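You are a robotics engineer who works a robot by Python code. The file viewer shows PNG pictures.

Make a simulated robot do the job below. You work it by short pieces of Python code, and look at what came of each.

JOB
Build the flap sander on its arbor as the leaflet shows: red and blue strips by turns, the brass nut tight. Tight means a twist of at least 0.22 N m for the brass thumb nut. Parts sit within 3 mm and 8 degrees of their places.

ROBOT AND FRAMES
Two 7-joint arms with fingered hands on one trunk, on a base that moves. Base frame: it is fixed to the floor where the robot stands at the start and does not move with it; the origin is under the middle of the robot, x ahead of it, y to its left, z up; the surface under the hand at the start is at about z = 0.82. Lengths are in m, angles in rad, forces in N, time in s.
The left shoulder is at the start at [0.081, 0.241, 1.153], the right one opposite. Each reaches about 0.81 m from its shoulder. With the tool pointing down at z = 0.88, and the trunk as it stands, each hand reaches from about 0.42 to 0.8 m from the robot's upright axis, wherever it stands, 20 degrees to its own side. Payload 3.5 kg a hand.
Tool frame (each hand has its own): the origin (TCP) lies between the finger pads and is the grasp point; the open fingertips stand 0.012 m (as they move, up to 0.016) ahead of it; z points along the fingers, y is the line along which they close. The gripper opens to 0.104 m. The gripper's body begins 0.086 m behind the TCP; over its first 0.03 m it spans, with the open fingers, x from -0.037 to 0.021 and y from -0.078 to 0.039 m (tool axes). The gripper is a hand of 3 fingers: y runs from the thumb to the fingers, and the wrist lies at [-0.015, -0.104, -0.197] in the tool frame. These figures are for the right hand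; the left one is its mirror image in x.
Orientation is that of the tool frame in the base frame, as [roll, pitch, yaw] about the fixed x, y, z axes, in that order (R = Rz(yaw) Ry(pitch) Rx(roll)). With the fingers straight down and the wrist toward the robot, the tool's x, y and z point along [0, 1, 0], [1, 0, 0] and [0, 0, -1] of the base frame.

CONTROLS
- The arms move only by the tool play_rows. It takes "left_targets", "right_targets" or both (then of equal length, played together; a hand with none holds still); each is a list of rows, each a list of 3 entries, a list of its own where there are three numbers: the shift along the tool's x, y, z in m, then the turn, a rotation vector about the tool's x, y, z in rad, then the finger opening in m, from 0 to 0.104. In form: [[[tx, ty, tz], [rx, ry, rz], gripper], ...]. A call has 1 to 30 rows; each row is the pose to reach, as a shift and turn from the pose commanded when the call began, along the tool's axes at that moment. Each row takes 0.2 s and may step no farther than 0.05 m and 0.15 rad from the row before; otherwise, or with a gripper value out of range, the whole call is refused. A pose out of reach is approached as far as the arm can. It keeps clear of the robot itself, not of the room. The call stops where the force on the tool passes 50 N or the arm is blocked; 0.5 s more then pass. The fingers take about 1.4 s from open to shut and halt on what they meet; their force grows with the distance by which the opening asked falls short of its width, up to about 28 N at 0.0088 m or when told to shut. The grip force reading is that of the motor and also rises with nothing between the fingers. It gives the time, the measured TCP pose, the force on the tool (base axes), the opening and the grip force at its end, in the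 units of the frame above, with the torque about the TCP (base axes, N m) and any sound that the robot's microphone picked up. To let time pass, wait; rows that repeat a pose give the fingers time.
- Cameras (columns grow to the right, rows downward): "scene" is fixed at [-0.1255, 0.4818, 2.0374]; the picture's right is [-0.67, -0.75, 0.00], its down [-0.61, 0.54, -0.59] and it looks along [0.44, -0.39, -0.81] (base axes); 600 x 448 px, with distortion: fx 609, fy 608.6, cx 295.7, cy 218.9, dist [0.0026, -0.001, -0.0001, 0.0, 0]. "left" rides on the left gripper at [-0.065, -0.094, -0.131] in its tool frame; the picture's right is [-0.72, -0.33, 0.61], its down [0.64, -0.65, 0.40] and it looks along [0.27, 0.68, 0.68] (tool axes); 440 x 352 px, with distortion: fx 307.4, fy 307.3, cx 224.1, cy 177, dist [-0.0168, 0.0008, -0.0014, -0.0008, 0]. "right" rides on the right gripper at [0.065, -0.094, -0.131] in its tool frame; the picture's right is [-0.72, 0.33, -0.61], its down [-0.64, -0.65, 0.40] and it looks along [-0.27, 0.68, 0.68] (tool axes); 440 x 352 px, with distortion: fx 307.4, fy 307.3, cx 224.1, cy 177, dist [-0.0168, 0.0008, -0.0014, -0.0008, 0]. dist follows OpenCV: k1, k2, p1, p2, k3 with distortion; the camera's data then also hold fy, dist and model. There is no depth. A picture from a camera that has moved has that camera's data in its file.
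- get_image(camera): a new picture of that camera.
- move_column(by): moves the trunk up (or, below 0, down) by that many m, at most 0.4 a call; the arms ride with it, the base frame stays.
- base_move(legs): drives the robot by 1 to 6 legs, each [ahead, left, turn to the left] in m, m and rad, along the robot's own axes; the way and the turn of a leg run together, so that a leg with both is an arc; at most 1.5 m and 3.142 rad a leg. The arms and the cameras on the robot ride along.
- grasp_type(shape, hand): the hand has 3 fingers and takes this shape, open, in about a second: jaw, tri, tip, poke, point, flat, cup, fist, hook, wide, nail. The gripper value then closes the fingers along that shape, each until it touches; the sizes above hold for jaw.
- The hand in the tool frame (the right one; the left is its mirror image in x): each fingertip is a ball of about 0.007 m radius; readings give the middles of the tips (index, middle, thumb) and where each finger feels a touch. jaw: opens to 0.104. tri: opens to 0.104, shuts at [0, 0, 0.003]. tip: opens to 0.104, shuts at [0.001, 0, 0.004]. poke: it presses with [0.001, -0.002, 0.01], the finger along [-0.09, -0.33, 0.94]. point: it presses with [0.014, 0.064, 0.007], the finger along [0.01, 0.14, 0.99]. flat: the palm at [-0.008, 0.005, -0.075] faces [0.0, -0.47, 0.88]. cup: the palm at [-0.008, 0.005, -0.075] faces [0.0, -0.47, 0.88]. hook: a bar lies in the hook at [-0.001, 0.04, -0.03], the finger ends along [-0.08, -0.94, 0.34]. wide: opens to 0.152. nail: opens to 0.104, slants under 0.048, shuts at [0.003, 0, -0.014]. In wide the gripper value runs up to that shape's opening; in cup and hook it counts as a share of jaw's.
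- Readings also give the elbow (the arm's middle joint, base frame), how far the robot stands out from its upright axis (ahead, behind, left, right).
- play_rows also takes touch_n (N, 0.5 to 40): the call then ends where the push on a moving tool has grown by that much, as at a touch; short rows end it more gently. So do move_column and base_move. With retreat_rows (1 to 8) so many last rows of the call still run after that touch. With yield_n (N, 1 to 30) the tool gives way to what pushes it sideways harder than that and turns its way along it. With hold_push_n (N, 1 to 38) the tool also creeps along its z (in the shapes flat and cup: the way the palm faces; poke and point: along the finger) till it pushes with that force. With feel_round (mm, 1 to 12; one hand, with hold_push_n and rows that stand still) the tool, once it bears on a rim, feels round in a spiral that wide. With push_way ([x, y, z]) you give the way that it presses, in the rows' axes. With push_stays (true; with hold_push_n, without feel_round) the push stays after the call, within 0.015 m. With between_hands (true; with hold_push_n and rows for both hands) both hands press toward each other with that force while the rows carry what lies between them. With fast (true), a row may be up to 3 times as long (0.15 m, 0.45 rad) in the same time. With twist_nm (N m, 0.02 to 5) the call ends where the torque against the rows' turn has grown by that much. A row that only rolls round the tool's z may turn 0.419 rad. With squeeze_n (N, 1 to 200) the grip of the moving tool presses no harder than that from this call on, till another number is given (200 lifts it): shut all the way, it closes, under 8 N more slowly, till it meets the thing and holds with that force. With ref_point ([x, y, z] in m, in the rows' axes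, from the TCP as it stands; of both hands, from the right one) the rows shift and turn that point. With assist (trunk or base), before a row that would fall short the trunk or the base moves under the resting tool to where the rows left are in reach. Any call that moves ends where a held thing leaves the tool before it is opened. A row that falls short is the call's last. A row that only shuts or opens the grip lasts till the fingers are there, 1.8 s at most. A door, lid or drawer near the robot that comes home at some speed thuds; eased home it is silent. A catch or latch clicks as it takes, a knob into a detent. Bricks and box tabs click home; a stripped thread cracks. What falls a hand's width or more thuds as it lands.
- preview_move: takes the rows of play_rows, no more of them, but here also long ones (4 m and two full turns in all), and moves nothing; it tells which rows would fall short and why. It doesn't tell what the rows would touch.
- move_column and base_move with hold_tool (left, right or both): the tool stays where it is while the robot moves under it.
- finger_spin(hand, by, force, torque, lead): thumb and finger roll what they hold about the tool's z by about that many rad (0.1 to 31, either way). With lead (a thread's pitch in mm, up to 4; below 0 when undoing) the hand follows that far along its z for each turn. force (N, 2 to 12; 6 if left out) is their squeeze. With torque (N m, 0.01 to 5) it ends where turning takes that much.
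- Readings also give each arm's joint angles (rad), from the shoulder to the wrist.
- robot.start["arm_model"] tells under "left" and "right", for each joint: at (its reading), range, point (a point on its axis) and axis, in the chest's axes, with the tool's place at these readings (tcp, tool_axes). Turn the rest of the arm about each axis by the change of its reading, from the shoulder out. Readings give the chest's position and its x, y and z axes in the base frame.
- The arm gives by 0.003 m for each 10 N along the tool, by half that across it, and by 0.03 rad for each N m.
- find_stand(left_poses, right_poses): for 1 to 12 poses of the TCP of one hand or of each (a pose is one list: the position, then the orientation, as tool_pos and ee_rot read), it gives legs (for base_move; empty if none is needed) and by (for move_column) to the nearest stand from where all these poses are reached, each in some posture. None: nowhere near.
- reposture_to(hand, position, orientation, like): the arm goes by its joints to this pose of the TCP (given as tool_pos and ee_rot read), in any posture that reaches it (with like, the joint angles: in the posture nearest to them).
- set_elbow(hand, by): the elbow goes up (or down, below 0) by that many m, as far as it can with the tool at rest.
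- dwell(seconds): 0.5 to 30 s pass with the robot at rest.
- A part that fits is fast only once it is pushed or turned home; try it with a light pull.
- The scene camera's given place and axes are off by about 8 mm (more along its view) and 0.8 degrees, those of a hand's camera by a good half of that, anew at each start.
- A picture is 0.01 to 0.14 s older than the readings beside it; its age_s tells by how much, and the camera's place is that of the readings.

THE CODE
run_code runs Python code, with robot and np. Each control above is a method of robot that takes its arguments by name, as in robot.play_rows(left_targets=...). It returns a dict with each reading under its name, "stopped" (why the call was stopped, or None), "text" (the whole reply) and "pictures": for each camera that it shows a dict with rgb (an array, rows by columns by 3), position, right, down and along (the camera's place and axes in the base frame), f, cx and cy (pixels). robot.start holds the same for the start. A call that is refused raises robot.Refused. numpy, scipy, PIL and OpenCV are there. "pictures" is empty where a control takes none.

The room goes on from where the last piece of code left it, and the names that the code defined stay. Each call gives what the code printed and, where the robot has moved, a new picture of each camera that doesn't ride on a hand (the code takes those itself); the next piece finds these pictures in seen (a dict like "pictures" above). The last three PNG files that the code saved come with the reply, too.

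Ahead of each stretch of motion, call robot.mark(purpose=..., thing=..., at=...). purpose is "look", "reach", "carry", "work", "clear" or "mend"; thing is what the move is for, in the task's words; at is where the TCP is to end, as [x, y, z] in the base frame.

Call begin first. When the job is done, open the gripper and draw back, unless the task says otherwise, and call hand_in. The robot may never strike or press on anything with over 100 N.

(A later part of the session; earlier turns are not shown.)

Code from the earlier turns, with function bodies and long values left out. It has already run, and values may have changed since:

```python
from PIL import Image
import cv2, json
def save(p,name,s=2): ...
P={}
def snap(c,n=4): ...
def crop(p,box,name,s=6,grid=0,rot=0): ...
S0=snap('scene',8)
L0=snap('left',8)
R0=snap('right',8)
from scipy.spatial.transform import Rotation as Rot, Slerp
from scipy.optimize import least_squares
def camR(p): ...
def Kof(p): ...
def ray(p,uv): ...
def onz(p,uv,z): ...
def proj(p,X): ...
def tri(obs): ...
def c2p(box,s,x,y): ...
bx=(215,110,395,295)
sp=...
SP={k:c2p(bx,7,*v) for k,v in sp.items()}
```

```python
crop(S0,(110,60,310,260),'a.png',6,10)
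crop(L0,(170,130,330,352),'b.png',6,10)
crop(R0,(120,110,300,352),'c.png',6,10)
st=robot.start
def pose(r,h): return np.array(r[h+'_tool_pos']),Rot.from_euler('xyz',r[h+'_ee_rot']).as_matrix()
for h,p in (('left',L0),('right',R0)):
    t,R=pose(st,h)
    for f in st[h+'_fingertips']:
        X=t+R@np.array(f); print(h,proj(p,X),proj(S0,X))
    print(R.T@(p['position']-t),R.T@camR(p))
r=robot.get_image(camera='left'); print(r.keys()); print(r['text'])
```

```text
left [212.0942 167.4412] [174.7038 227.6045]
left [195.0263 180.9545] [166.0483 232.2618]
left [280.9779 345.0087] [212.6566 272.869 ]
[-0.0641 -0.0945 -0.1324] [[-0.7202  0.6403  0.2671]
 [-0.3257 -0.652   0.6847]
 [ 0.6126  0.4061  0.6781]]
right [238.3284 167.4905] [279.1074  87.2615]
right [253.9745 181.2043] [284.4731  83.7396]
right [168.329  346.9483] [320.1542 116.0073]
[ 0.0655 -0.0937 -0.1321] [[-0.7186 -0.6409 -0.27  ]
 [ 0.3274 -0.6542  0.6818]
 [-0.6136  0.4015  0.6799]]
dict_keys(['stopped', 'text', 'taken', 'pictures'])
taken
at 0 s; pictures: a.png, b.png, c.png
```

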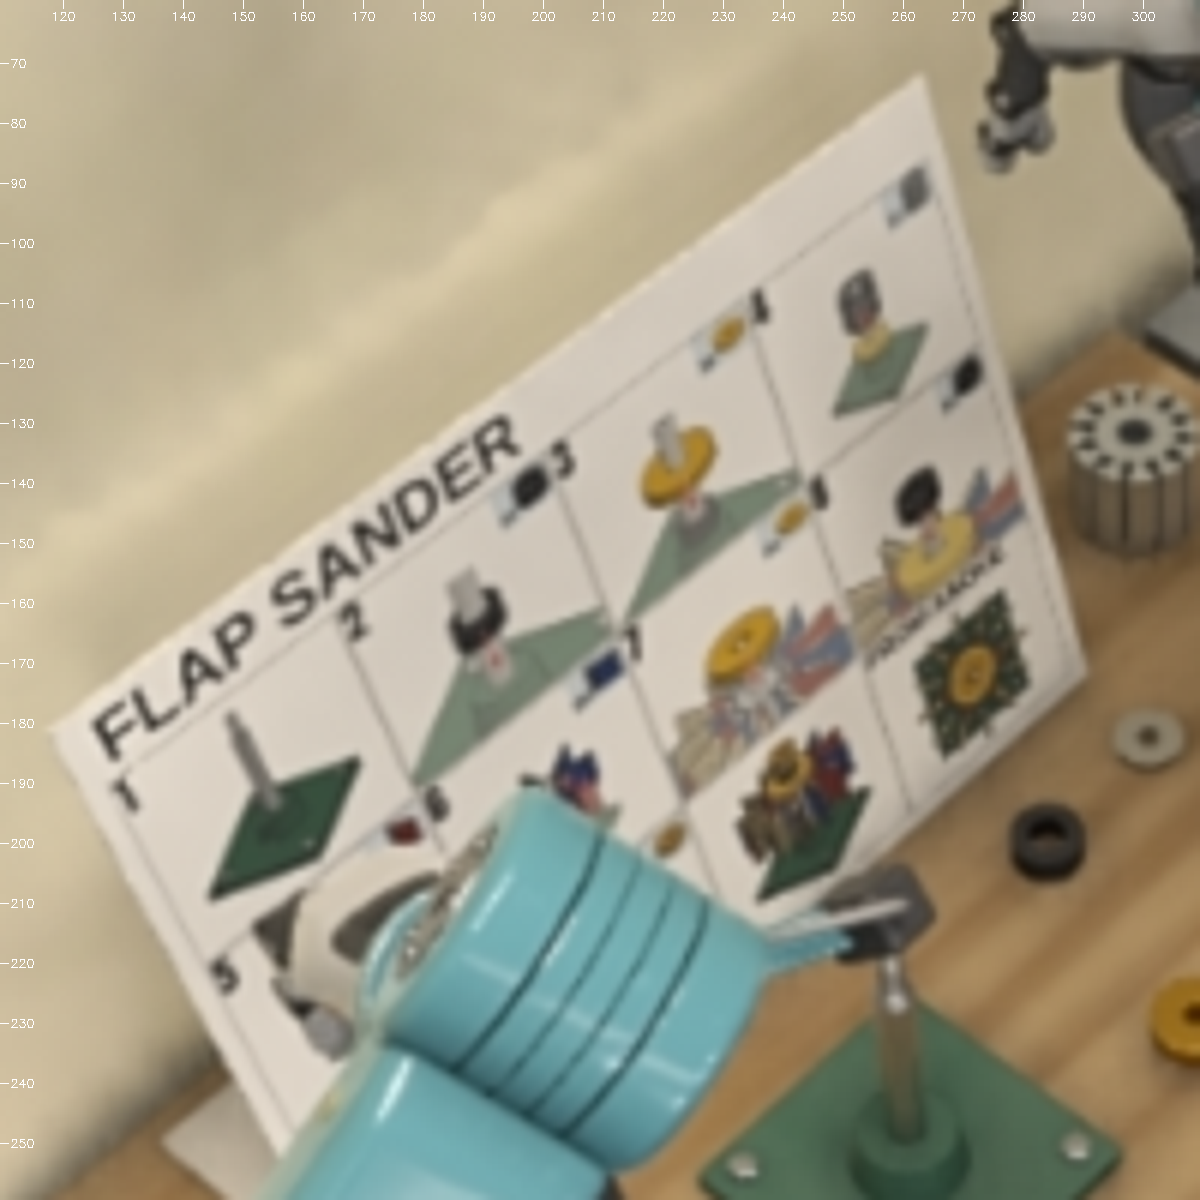

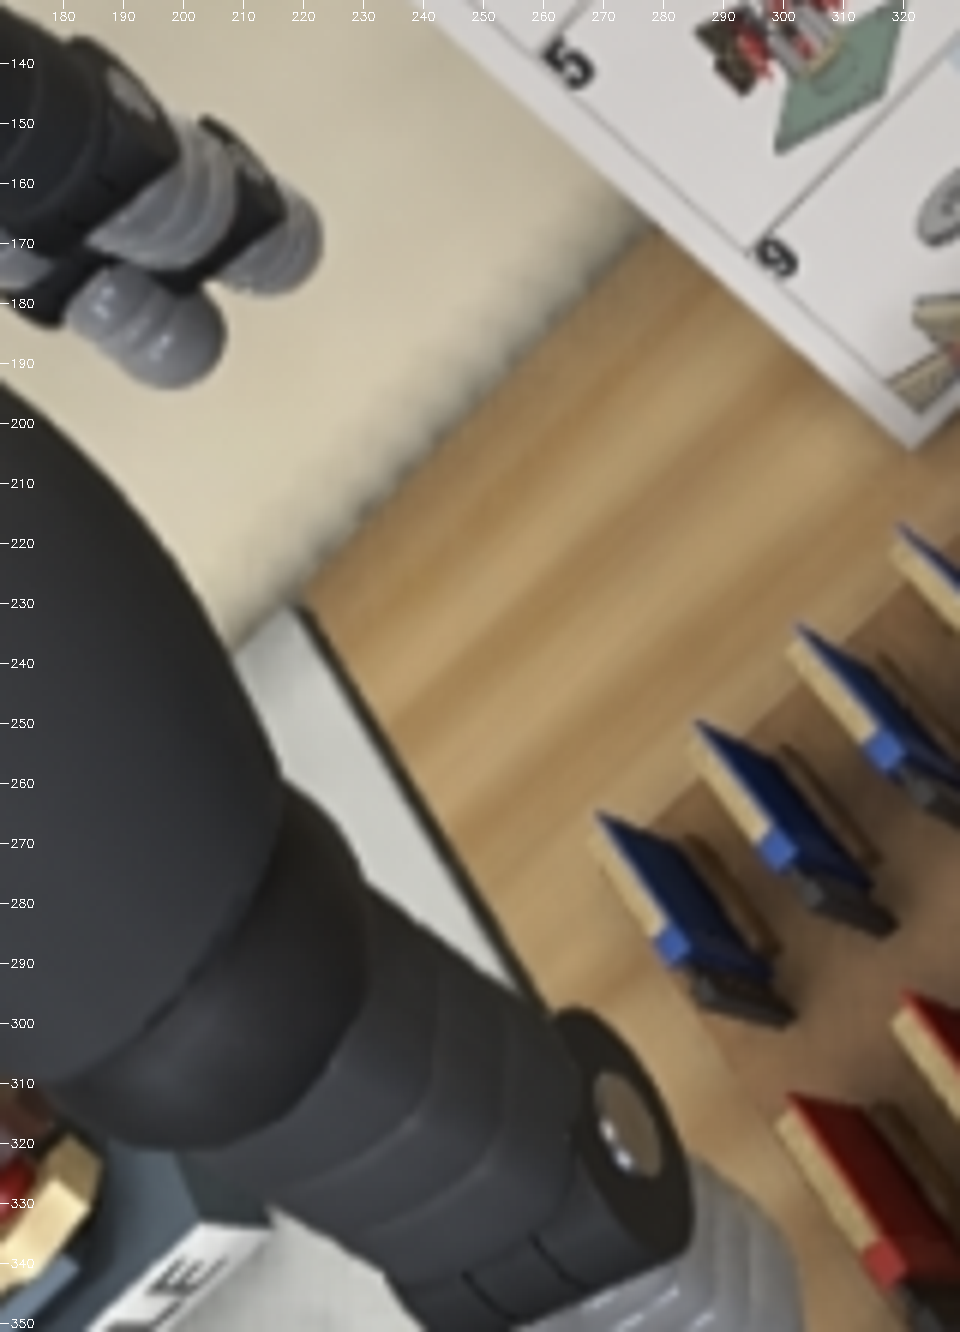

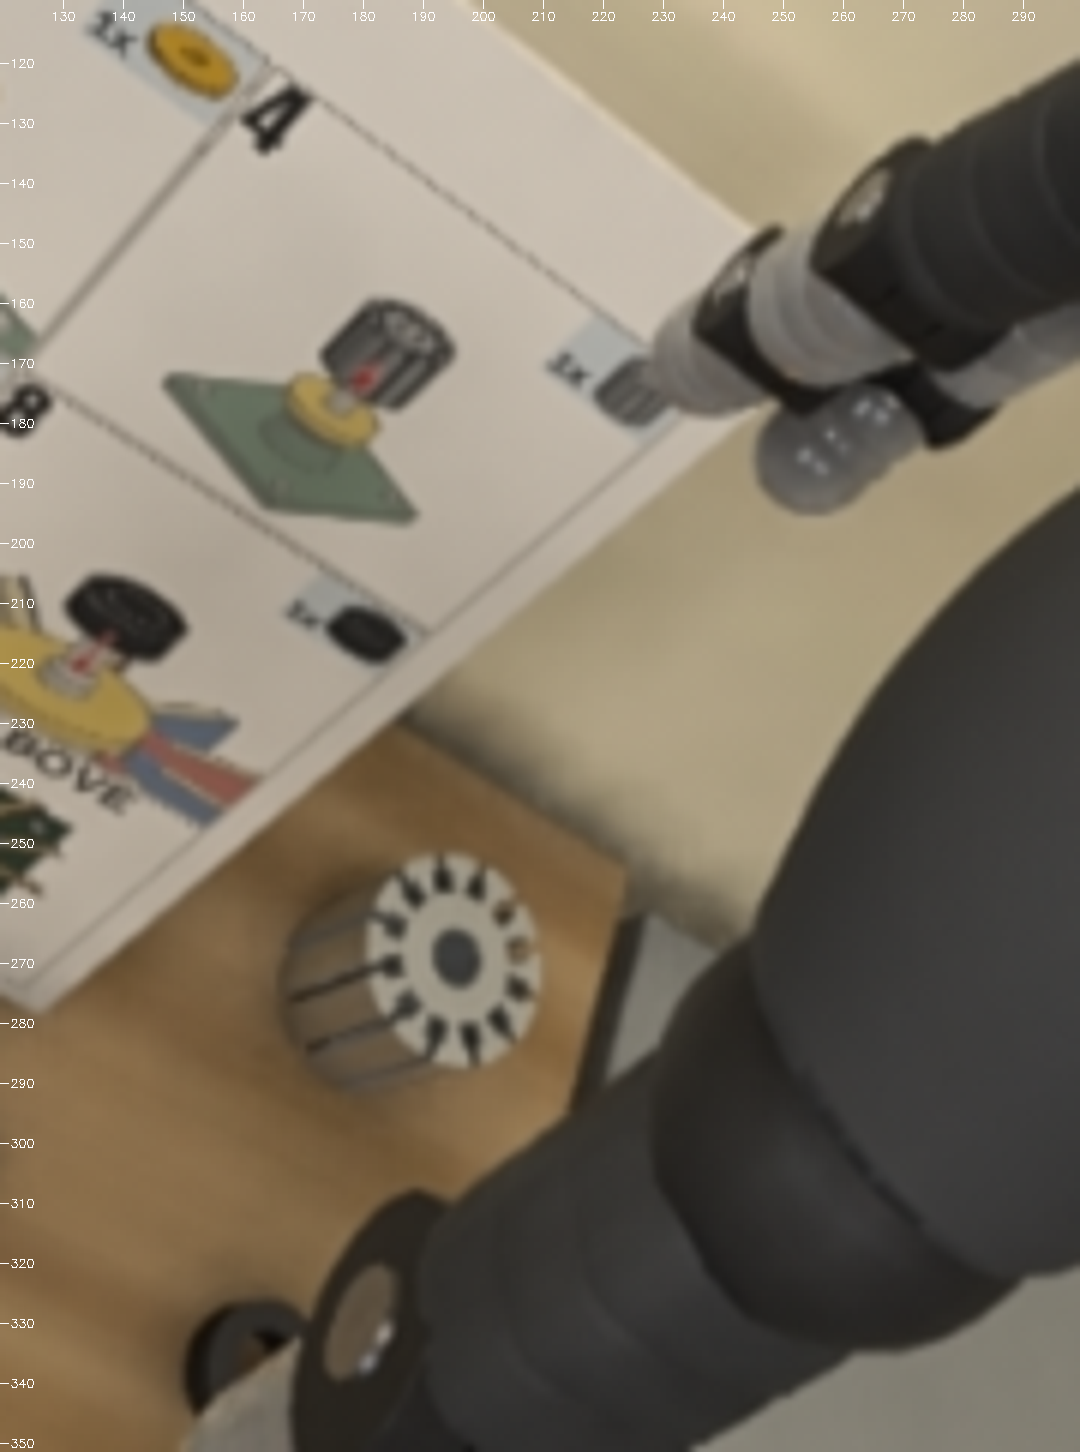

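```python
# camera correction: 6 numbers in the camera's own frame
CAL={'scene':np.zeros(6),'left':np.zeros(6),'right':np.zeros(6)}
def cor(p,c=None):
    c=CAL[p['cam']] if c is None else c
    R=camR(p); q=dict(p); q['position']=np.array(p['position'])+R@c[:3]; R2=R@Rot.from_rotvec(c[3:]).as_matrix()
    q['right'],q['down'],q['along']=R2.T; return q
S0['cam']='scene';L0['cam']='left';R0['cam']='right'
sa=lambda x,y:c2p((110,60),6,x,y); sb=lambda x,y:c2p((130,230),8,x,y); t3=lambda x,y:c2p((0,0),3,x,y); la=lambda x,y:c2p((255,170),7,x,y)
OBS={'TL':[(S0,sa(45,730)),(L0,t3(585,268))],'p1l':[(S0,sa(208,901)),(L0,t3(765,372))],'p1r':[(S0,sa(361,757)),(L0,t3(866,240))],
'p1t':[(S0,sa(232,714)),(L0,t3(741,229))],'redic':[(S0,sa(402,830)),(L0,t3(919,292))],
'blueic':[(S0,sa(603,671)),(L0,t3(1078,122)),(R0,t3(83,348))],'nutic':[(S0,sa(668,839)),(L0,t3(1162,254)),(R0,t3(7,500))],
'fl7':[(S0,sa(742,643)),(L0,t3(1211,73)),(R0,t3(203,506))],'bolt1':[(S0,SP['bolt1']),(L0,t3(1247,501))],
'ric2':[(S0,sa(529,486)),(R0,t3(179,153))],'fic3':[(S0,sa(727,333)),(R0,t3(456,359))],'fic7':[(S0,sa(791,519)),(R0,t3(334,512))],
'ric8':[(S0,sa(966,375)),(R0,t3(541,647))],'above':[(S0,sa(972,674)),(R0,t3(319,742))],'p4l':[(S0,sa(833,417)),(R0,t3(442,519))],'p4r':[(S0,sa(928,322)),(R0,t3(568,589))],
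'BR':[(S0,sa(1087,678)),(R0,t3(380,835))],'tcorner':[(S0,sa(1119,333)),(R0,t3(672,764))],
'hub':[(S0,SP['hubtop']),(R0,c2p((30,240),7,1162,208))],'washer':[(S0,SP['washer']),(R0,c2p((30,240),7,549,442))],'ringA':[(S0,SP['ringA']),(R0,c2p((30,240),7,219,316))],
'r1':[(S0,sb(873,513)),(L0,la(1210,533))],'r2':[(S0,sb(776,604)),(L0,la(1045,672))],'r3':[(S0,sb(676,697)),(L0,la(887,810))],'r4':[(S0,sb(574,795)),(L0,la(732,943))],
'r5':[(S0,sb(471,895)),(L0,la(581,1070))],'r6':[(S0,sb(363,995)),(L0,la(436,1195))],'b2':[(S0,sb(551,417)),(L0,la(701,349))],'b3':[(S0,sb(458,512)),(L0,la(567,473))]}
KNOWN=[]
tl,Rl=pose(st,'left');tr,Rr=pose(st,'right')
KNOWN+=[(L0,tl+Rl@st['left_fingertips'][0],np.array([214.2,169.5]),1.5),(L0,tl+Rl@st['left_fingertips'][1],np.array([197.5,184.7]),1.5),
(R0,tr+Rr@st['right_fingertips'][0],np.array([237.5,169.2]),1.5),(R0,tr+Rr@st['right_fingertips'][1],np.array([255,185.7]),1.5),
(S0,tr+Rr@st['right_fingertips'][0],sa(998,153),1.),(S0,tr+Rr@st['right_fingertips'][1],sa(1034,132),1.)]
def BA(sig=0.4,extra=None):
    names=list(OBS); X0=np.array([tri([(cor(p),uv) for p,uv in OBS[n]])[0] for n in names])
    cams=['scene','left','right']
    views={}
    for i,n in enumerate(names):
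        for p,uv in OBS[n]: views.setdefault(id(p),[p,[],[]]); views[id(p)][1].append(i); views[id(p)][2].append(uv)
    def f(x):
        C={c:x[6*i:6*i+6] for i,c in enumerate(cams)}; X=x[18:].reshape(-1,3); r=[]
        for p,ii,uv in views.values(): r.append(((proj(cor(p,C[p['cam']]),X[ii])-np.array(uv))/sig).ravel())
        for p,Xk,uv,s in KNOWN: r.append((proj(cor(p,C[p['cam']]),Xk)-uv)/s)
        r.append(C['scene']/np.array([.006,.006,.012,.01,.01,.01]))
        for c in cams[1:]: r.append(C[c]/np.array([.003,.003,.005,.005,.005,.005]))
        if extra: r.append(extra(dict(zip(names,X))))
        return np.concatenate(r)
    s=least_squares(f,np.r_[np.concatenate([CAL[c] for c in cams]),X0.ravel()],loss='soft_l1',x_scale=0.001)
    for i,c in enumerate(cams): CAL[c]=s.x[6*i:6*i+6]
    cov=np.linalg.inv(s.jac.T@s.jac); sd=np.sqrt(np.diag(cov))
    print('rms',np.sqrt(np.mean(s.fun**2)))
    for i,c in enumerate(cams): print(c,CAL[c],sd[6*i:6*i+6])
    return dict(zip(names,s.x[18:].reshape(-1,3)))
PT=BA()
for k,v in PT.items(): print(k,v)
```

```text
rms 0.4618149609327242
scene [ 0.005  -0.0001  0.0026 -0.003  -0.0002  0.0052] [0.0057 0.0049 0.0086 0.0037 0.0044 0.0043]
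left [-0.0022 -0.0015 -0.0072  0.0006  0.0059  0.0038] [0.0016 0.0013 0.004  0.0041 0.006  0.0039]
right [-0.     -0.0021  0.0067  0.0016  0.0019  0.0018] [0.0013 0.0013 0.0056 0.0045 0.0046 0.004 ]
TL [0.6652 0.2356 1.1168]
p1l [0.6402 0.2118 1.0259]
p1r [0.6504 0.1391 1.0342]
p1t [0.6594 0.1764 1.0795]
redic [0.6424 0.135  0.9956]
blueic [0.6559 0.0344 0.995 ]
nutic [0.6333 0.0319 0.9098]
fl7 [ 0.6533 -0.0265  0.9635]
bolt1 [0.5314 0.0835 0.8481]
ric2 [0.6786 0.0378 1.0779]
fic3 [ 0.6905 -0.0616  1.0783]
fic7 [ 0.6673 -0.0645  0.9949]
ric8 [ 0.6757 -0.1616  0.9991]
above [ 0.6401 -0.1275  0.8762]
p4l [ 0.6774 -0.0958  1.0213]
p4r [ 0.6841 -0.1503  1.0295]
BR [ 0.6386 -0.1885  0.8263]
tcorner [ 0.7728 -0.3247  0.844 ]
hub [ 0.6898 -0.2635  0.8862]
washer [ 0.5928 -0.183   0.8328]
ringA [ 0.5773 -0.1131  0.8425]
r1 [0.4245 0.1502 0.884 ]
r2 [0.4205 0.1862 0.884 ]
r3 [0.4155 0.2224 0.8853]
r4 [0.411  0.2589 0.8851]
r5 [0.4066 0.2952 0.8852]
r6 [0.4017 0.3312 0.8866]
b2 [0.5047 0.1965 0.8852]
b3 [0.4997 0.2328 0.8851]
at 0 s; pictures: none, as the robot has not moved
```

```python
D=np.pi/180
def Rdown(psi):
    y=np.array([np.cos(psi),np.sin(psi),0]);z=np.array([0,0,-1.]);return np.array([np.cross(y,z),y,z]).T
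AM=st['arm_model']
def fk(h,q,cp=None,cA=None,all=False):
    m=AM[h];R=np.eye(3);t=np.zeros(3);pts=[]
    for i in range(7):
        p=np.array(m['point'][i]);a=np.array(m['axis'][i]);a=a/np.linalg.norm(a)
        pts.append(R@p+t)
        Ri=Rot.from_rotvec(a*(q[i]-m['at'][i])).as_matrix(); t=t+R@(p-Ri@p); R=R@Ri
    cp=np.array(st['chest position']) if cp is None else cp; C=np.array(st['chest axes']).T if cA is None else cA
    T=cp+C@(R@m['tcp']+t); RR=C@R@np.array(m['tool_axes']).T
    return (T,RR,[cp+C@p for p in pts]) if all else (T,RR)
for h in ('left','right'): print(fk(h,st[h+'_joint angles']))
def ik(h,T,R,q0,dz=0,dx=0,dy=0):
    lo,hi=np.array(AM[h]['range']).T; cp=np.array(st['chest position'])+[dx,dy,dz]
    def f(q):
        t,r=fk(h,q,cp); return np.r_[(t-T)*10,Rot.from_matrix(R.T@r).as_rotvec(),0.01*((q-(lo+hi)/2)/((hi-lo)/2))**3]
    s=least_squares(f,np.clip(q0,lo+1e-3,hi-1e-3),bounds=(lo,hi)); return s.x,np.linalg.norm(s.fun[:6])
for dz in (0,0.1):
  for h,sg in (('left',-1),('right',1)):
    for dirn in (1,-1):
        q=np.array(st[h+'_joint angles'])
        for a in range(0,200 if dirn>0 else 100,30):
            psi=a*dirn*sg*D
            q,e=ik(h,np.array([.505,.025,.97]),Rdown(psi),q,dz)
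            print(dz,h,round(psi/D),np.round(q,2),round(e,3),np.round(fk(h,q,np.array(st['chest position'])+[0,0,dz],all=True)[2][3],2))
```

```text
(array([0.4067, 0.2415, 1.179 ]), array([[-0.0014,  1.    , -0.0004],
       [ 1.    ,  0.0015,  0.0001],
       [ 0.0002, -0.0004, -1.    ]]))
(array([ 0.5504, -0.1334,  1.1819]), array([[ 0.0002,  1.    , -0.0021],
       [ 1.    , -0.0003,  0.0001],
       [ 0.    , -0.0021, -1.    ]]))
0 left 0 [ 1.94  0.34 -1.73  1.93  1.06 -1.45  1.65] 0.0 [0.37 0.32 1.2 ]
0 left -30 [ 1.73  0.51 -1.51  1.95  1.05 -1.25  0.99] 0.0 [0.36 0.36 1.15]
0 left -60 [ 1.59  0.55 -1.34  1.81  1.35 -1.12  0.22] 0.0 [0.35 0.37 1.12]
0 left -90 [ 1.56  0.46 -1.26  1.56  1.72 -1.23 -0.54] 0.0 [0.36 0.35 1.11]
0 left -120 [ 1.63  0.31 -1.32  1.23  2.   -1.49 -1.18] 0.0 [0.38 0.3  1.13]
0 left -150 [ 1.74  0.08 -1.49  0.86  2.15 -1.78 -1.76] 0.0 [0.38 0.24 1.15]
0 left -180 [ 1.86 -0.19 -1.92  0.49  2.36 -2.01 -2.42] 0.002 [0.37 0.16 1.18]
0 left 0 [ 1.94  0.34 -1.73  1.93  1.06 -1.45  1.65] 0.0 [0.37 0.32 1.2 ]
0 left 30 [ 2.08  0.13 -1.89  1.76  1.31 -1.59  2.14] 0.0 [0.37 0.25 1.25]
0 left 60 [ 2.13 -0.06 -1.98  1.48  1.61 -1.71  2.47] 0.0 [0.36 0.2  1.25]
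0 left 90 [ 2.08 -0.19 -2.04  1.14  1.87 -1.86  2.73] 0.0 [0.36 0.16 1.24]
0 right 0 [ 1.94  0.18 -1.73  1.8   1.09 -1.45  1.68] 0.0 [ 0.38 -0.27  1.21]
0 right 30 [ 1.76  0.35 -1.54  1.85  1.04 -1.25  1.06] 0.0 [ 0.37 -0.32  1.16]
0 right 60 [ 1.62  0.4  -1.37  1.73  1.31 -1.12  0.29] 0.0 [ 0.37 -0.33  1.12]
0 right 90 [ 1.58  0.33 -1.28  1.47  1.68 -1.21 -0.49] 0.0 [ 0.37 -0.31  1.11]
0 right 120 [ 1.64  0.16 -1.32  1.11  1.96 -1.47 -1.15] 0.0 [ 0.38 -0.26  1.13]
0 right 150 [ 1.73 -0.11 -1.44  0.63  2.09 -1.81 -1.79] 0.0 [ 0.38 -0.18  1.15]
0 right 180 [ 1.85 -0.4  -2.14  0.22  2.56 -2.01 -2.48] 0.071 [ 0.35 -0.1   1.17]
0 right 0 [ 1.94  0.18 -1.73  1.8   1.09 -1.45  1.68] 0.0 [ 0.38 -0.27  1.21]
0 right -30 [ 2.06 -0.03 -1.86  1.6   1.33 -1.61  2.13] 0.0 [ 0.37 -0.2   1.24]
0 right -60 [ 2.07 -0.21 -1.93  1.28  1.6  -1.77  2.43] 0.0 [ 0.36 -0.15  1.24]
0 right -90 [ 1.98 -0.36 -1.96  0.86  1.78 -1.96  2.67] 0.0 [ 0.35 -0.11  1.21]
0.1 left 0 [ 1.6   0.34 -1.7   1.89  0.73 -1.47  1.64] 0.0 [0.37 0.32 1.21]
0.1 left -30 [ 1.39  0.49 -1.45  1.91  0.76 -1.22  0.94] 0.0 [0.34 0.36 1.16]
0.1 left -60 [ 1.31  0.53 -1.29  1.77  1.13 -1.05  0.14] 0.0 [0.33 0.37 1.14]
0.1 left -90 [ 1.33  0.45 -1.25  1.51  1.57 -1.14 -0.65] 0.0 [0.34 0.35 1.15]
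0.1 left -120 [ 1.43  0.29 -1.32  1.18  1.86 -1.4  -1.29] 0.0 [0.37 0.3  1.17]
0.1 left -150 [ 1.55  0.05 -1.48  0.79  1.99 -1.69 -1.88] 0.0 [0.38 0.23 1.2 ]
0.1 left -180 [ 1.58 -0.27 -1.53  0.28  1.8  -1.98 -2.53] 0.004 [0.36 0.13 1.21]
0.1 left 0 [ 1.6   0.34 -1.7   1.89  0.73 -1.47  1.64] 0.0 [0.37 0.32 1.21]
0.1 left 30 [ 1.77  0.13 -1.88  1.72  1.01 -1.62  2.19] 0.0 [0.38 0.25 1.25]
0.1 left 60 [ 1.83 -0.06 -1.96  1.44  1.34 -1.72  2.54] 0.0 [0.38 0.2  1.27]
0.1 left 90 [ 1.8  -0.19 -2.    1.08  1.62 -1.82  2.8 ] 0.0 [0.37 0.16 1.26]
0.1 right 0 [ 1.61  0.18 -1.71  1.76  0.76 -1.48  1.67] 0.0 [ 0.38 -0.27  1.21]
0.1 right 30 [ 1.43  0.34 -1.49  1.81  0.74 -1.23  1.01] 0.0 [ 0.36 -0.31  1.16]
0.1 right 60 [ 1.34  0.38 -1.34  1.69  1.08 -1.05  0.22] 0.0 [ 0.35 -0.33  1.15]
0.1 right 90 [ 1.36  0.31 -1.28  1.43  1.53 -1.12 -0.59] 0.0 [ 0.36 -0.31  1.15]
0.1 right 120 [ 1.44  0.14 -1.33  1.06  1.83 -1.38 -1.27] 0.0 [ 0.37 -0.26  1.17]
0.1 right 150 [ 1.54 -0.16 -1.42  0.52  1.92 -1.72 -1.93] 0.0 [ 0.37 -0.16  1.2 ]
0.1 right 180 [ 1.57 -0.39 -1.41  0.2   1.68 -1.91 -2.51] 0.092 [ 0.35 -0.1   1.21]
0.1 right 0 [ 1.61  0.18 -1.71  1.76  0.76 -1.48  1.67] 0.0 [ 0.38 -0.27  1.21]
0.1 right -30 [ 1.74 -0.03 -1.85  1.55  1.03 -1.64  2.16] 0.0 [ 0.38 -0.2   1.24]
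0.1 right -60 [ 1.76 -0.21 -1.91  1.23  1.31 -1.77  2.48] 0.0 [ 0.37 -0.15  1.25]
0.1 right -90 [ 1.69 -0.37 -1.88  0.78  1.48 -1.92  2.7 ] 0.0 [ 0.35 -0.11  1.23]
at 0 s; pictures: none, as the robot has not moved
```

```python
from scipy.interpolate import PchipInterpolator
LAST=dict(st)
CUR={h:pose(st,h) for h in ('left','right')}   # best estimate of the present pose
GR={'left':0.104,'right':0.104}
def upd(r):
    global LAST
    LAST=r
    for h in ('left','right'):
        if h+'_tool_pos' in r: CUR[h]=pose(r,h)
    return r
def psi_of(R): return np.arctan2(R[1,1],R[0,1])
def show(r,hs=('left','right')):
    print('t',r.get('time_s'),'stopped',r['stopped'])
    for h in hs:
        t,R=pose(r,h); print(' ',h,t,'psi %.1f'%(psi_of(R)/D),'z',R[:,2],'F',r[h+'_wrist_force'],'M',r[h+'_moment'],'w',r[h+'_width'],'g',r[h+'_gripper_force'])
    extra=[l for l in r['text'].split('\n') if not any(l.startswith(k) for k in ('time_s','left_tool','left_ee','left_wr','left_mom','left_wid','left_grip','left_shape','left_fingertips','left_joint','left_elb','right_tool','right_ee','right_wr','right_mom','right_wid','right_grip','right_shape','right_fingertips','right_joint','right_elb','trunk travel','robot x','stands out','chest'))]
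    if extra: print('  ',' | '.join(extra))
def path(h,wps,v=0.04,w=0.13,n=None,ease=True):
    """wps: list of (pos,R or None,grip or None). smooth path through them"""
    t0,R0_=CUR[h]; Ps=[t0];Rs=[R0_];Gs=[GR[h]]
    for p,R,g in wps:
        Ps.append(np.array(p,float));Rs.append(Rs[-1] if R is None else R);Gs.append(Gs[-1] if g is None else g)
    RV=[Rot.from_matrix(R0_.T@R).as_rotvec() for R in Rs]
    for i in range(1,len(RV)):   # unwrap
        a=np.linalg.norm(RV[i])
        if a>1e-6:
            alt=RV[i]*(1-2*np.pi/a)
            if np.linalg.norm(alt-RV[i-1])<np.linalg.norm(RV[i]-RV[i-1]): RV[i]=alt
    c=[0]
    for i in range(1,len(Ps)): c.append(c[-1]+max(np.linalg.norm(Ps[i]-Ps[i-1])/v,np.linalg.norm(RV[i]-RV[i-1])/w,0.3))
    Y=np.c_[np.array(Ps),np.array(RV),Gs]; sp=PchipInterpolator(c,Y)
    N=n or max(1,int(np.ceil(c[-1]*(1.15 if ease else 1))))
    while True:
        u=np.arange(1,N+1)/N
        if ease:
            uu=np.linspace(0,1,201); vv=np.minimum(1,0.25+np.minimum(uu,1-uu)*N/2.5); ss=np.r_[0,np.cumsum((vv[1:]+vv[:-1])/2)]; u=np.interp(u,uu,ss/ss[-1])
        y=sp(u*c[-1]); yy=np.r_[Y[:1],y]
        dr=max((Rot.from_rotvec(yy[i,3:6]).inv()*Rot.from_rotvec(yy[i+1,3:6])).magnitude() for i in range(N))
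        if np.linalg.norm(np.diff(yy[:,:3],axis=0),axis=1).max()<0.049 and dr<0.147: break
        N+=1
    return [[(R0_.T@(q[:3]-t0)).tolist(),q[3:6].tolist(),float(np.clip(q[6],0,0.104))] for q in y]
def play(rows,quiet=False,**kw):
    r=robot.play_rows(**{h+'_targets':x for h,x in rows.items()},**kw)
    for h,x in rows.items(): GR[h]=x[-1][2]
    upd(r)
    if not quiet: show(r,tuple(rows))
    return r
def mk(wl=None,wr=None,**k):
    W={h:w for h,w in (('left',wl),('right',wr)) if w}
    rows={h:path(h,w,**k) for h,w in W.items()}
    for it in range(3):
        N=max(len(x) for x in rows.values())
        if all(len(x)==N for x in rows.values()): break
        rows={h:path(h,w,**{**k,'n':N}) for h,w in W.items()}
    return rows
def prev(rows): 
    r=robot.preview_move(**{h+'_targets':x for h,x in rows.items()}); print(r['text']); return r
MOUNT={'left':(np.array([-0.065,-0.094,-0.131])),'right':np.array([0.065,-0.094,-0.131])}
VIEWS=[]
def look(c,n=4):
    p=snap(c,n); p['cam']=c; p['read']={k:v for k,v in LAST.items() if k not in('pictures','text','arm_model')}; VIEWS.append(p); return p
for p in (S0,L0,R0): p['read']={k:v for k,v in st.items() if k not in('pictures','text','arm_model')}; VIEWS.append(p)
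rows=mk([((0.455,0.205,1.02),Rdown(-83*D),0.03)],[((0.56,-0.118,1.03),Rdown(70*D),0.07)])
print(len(rows['left'])); r=prev(rows)
```

```text
13
every row is in reach
left fingertips at the last pose, as now bent (base frame): [[0.456, 0.146, 1.018], [0.473, 0.147, 1.017], [0.448, 0.263, 1.019]]
right fingertips at the last pose, as now bent (base frame): [[0.574, -0.062, 1.027], [0.59, -0.067, 1.026], [0.54, -0.174, 1.028]]
at 0 s; pictures: scene
```

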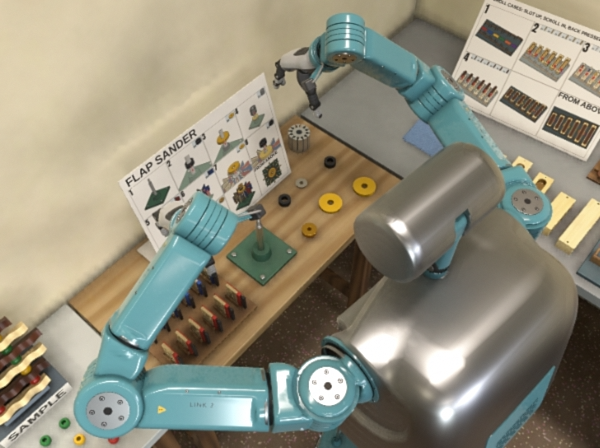

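```python
robot.mark(purpose='reach',thing='black spacer',at=[0.577,-0.113,0.835])
r=play(rows)
print(r['pictures'].keys())
S1=look('scene');L1=look('left');R1=look('right')
for h,p in (('left',L1),('right',R1)):
    t,R=pose(r,h); print(R.T@(p['position']-t),R.T@camR(p), r[h+'_fingertips'],r[h+'_joint angles'])
save(L1,'a.png',3);save(R1,'b.png',3)
```

```text
t 3.1 stopped None
  left [0.4553 0.2063 1.0203] psi -83.2 z [-0.0016 -0.0038 -1.    ] F [0.4, 0.0, -0.2] M [-0.01, 0.03, 0.0] w 0.0312 g 7.6
  right [ 0.5594 -0.1186  1.0301] psi 70.2 z [ 0.0013 -0.0022 -1.    ] F [0.2, -0.5, 0.8] M [-0.01, -0.03, 0.02] w 0.0701 g 0.1
   left joints allow a turn about the tool's z of: [2.618, -3.665] | right joints allow a turn about the tool's z of: [3.316, -1.222]
dict_keys([])
[-0.0675 -0.0928 -0.1333] [[-0.7182  0.6415  0.2696]
 [-0.3249 -0.6517  0.6853]
 [ 0.6154  0.4046  0.6765]] [[-0.0059, 0.0184, 0.0031], [0.011, 0.0232, 0.0025], [-0.0003, -0.0193, 0.0021]] [1.414, 0.984, -0.913, 1.883, 1.874, -1.443, -0.571]
[ 0.0648 -0.0922 -0.1336] [[-0.7193 -0.6398 -0.2707]
 [ 0.3243 -0.6539  0.6836]
 [-0.6143  0.4039  0.6778]] [[0.0057, 0.0417, 0.0038], [-0.011, 0.042, 0.004], [-0.0006, -0.0424, 0.0027]] [1.482, 0.548, -0.885, 1.504, 1.524, -1.485, -0.37]
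at 3 s; pictures: scene, a.png, b.png
```

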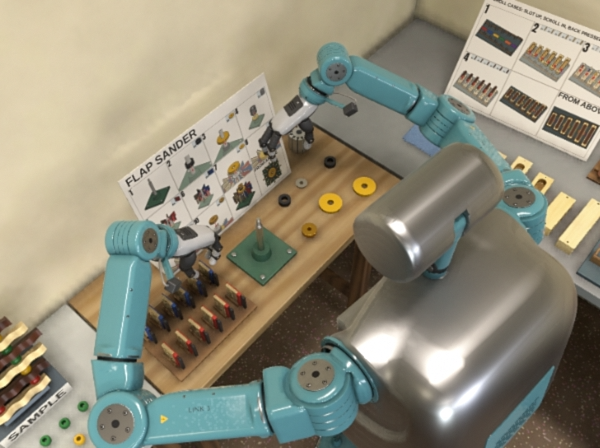

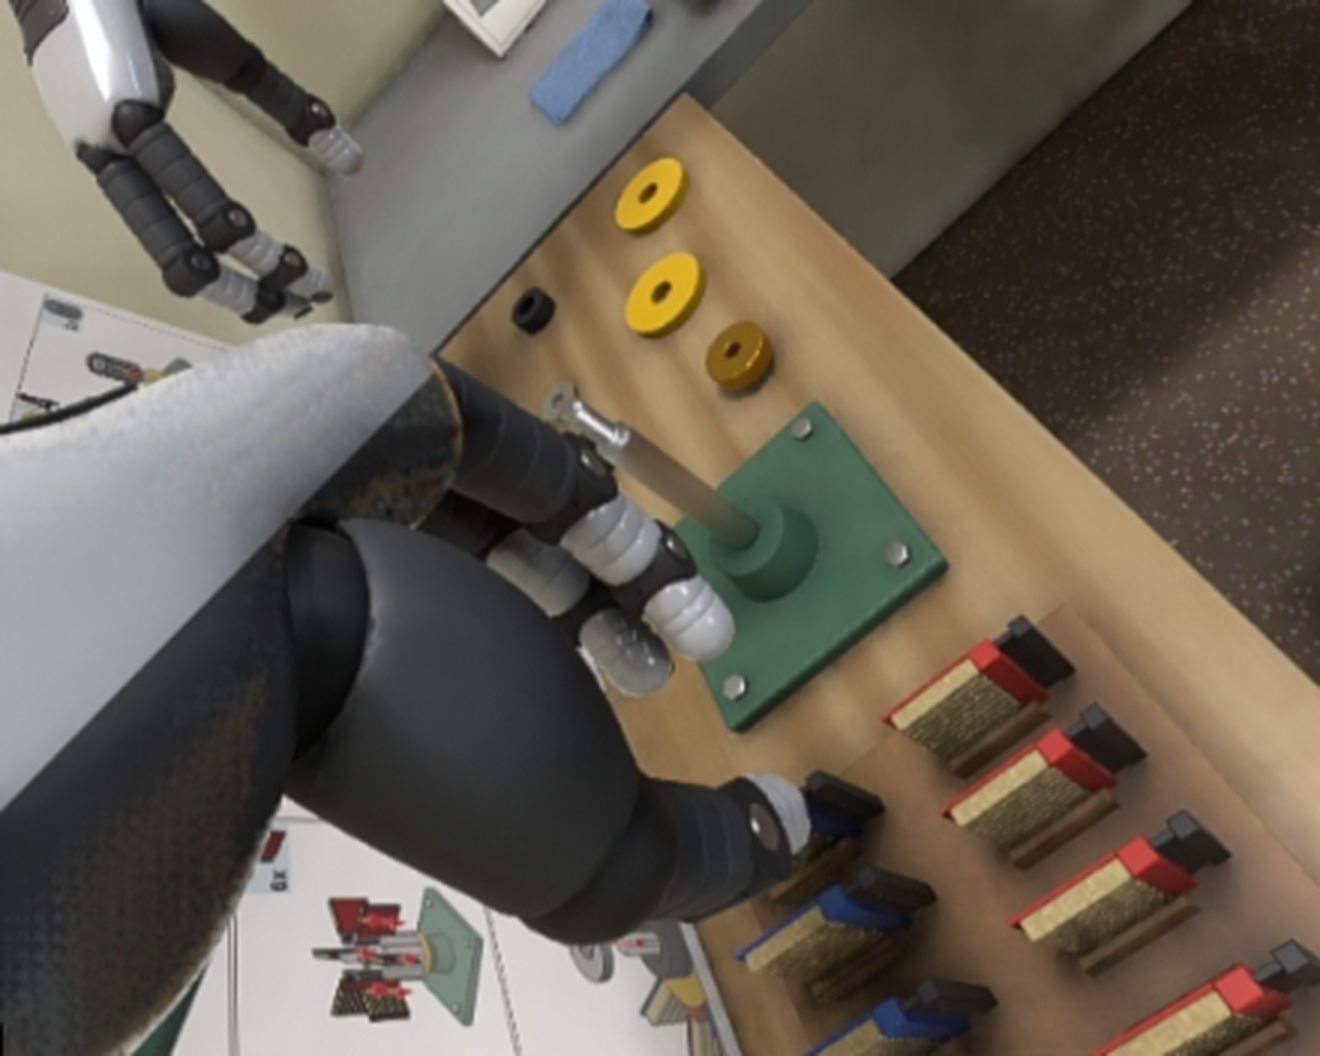

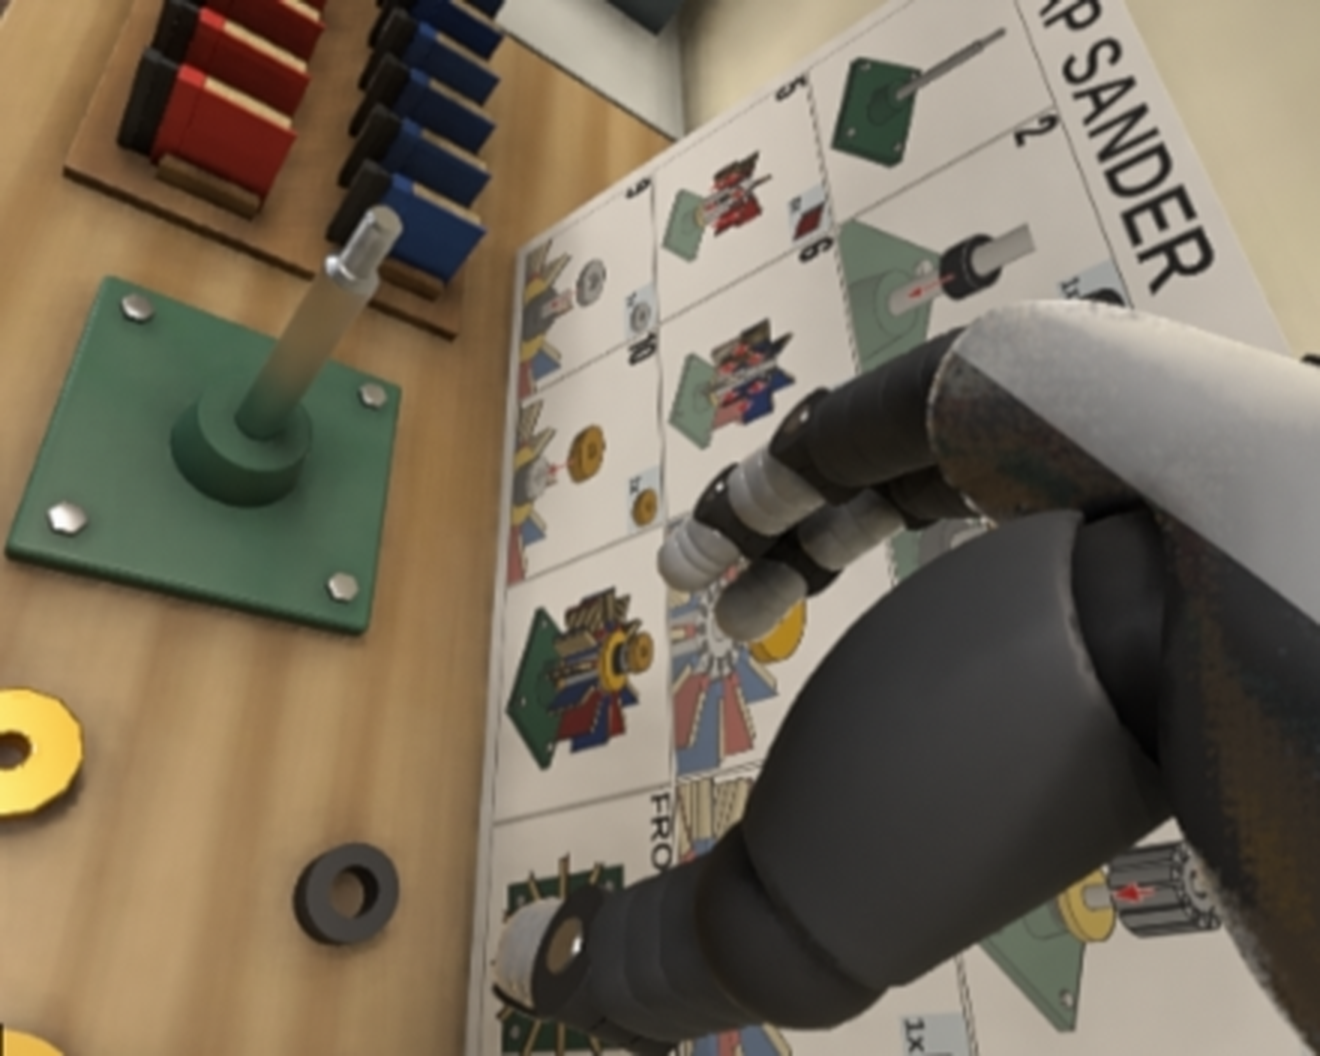

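```python
crop(L1,(160,40,330,250),'a.png',7,10)
crop(R1,(0,50,160,325),'b.png',6,10)
crop(S1,(220,205,305,295),'c.png',12,10)
```

```text
at 3 s; pictures: a.png, b.png, c.png
```

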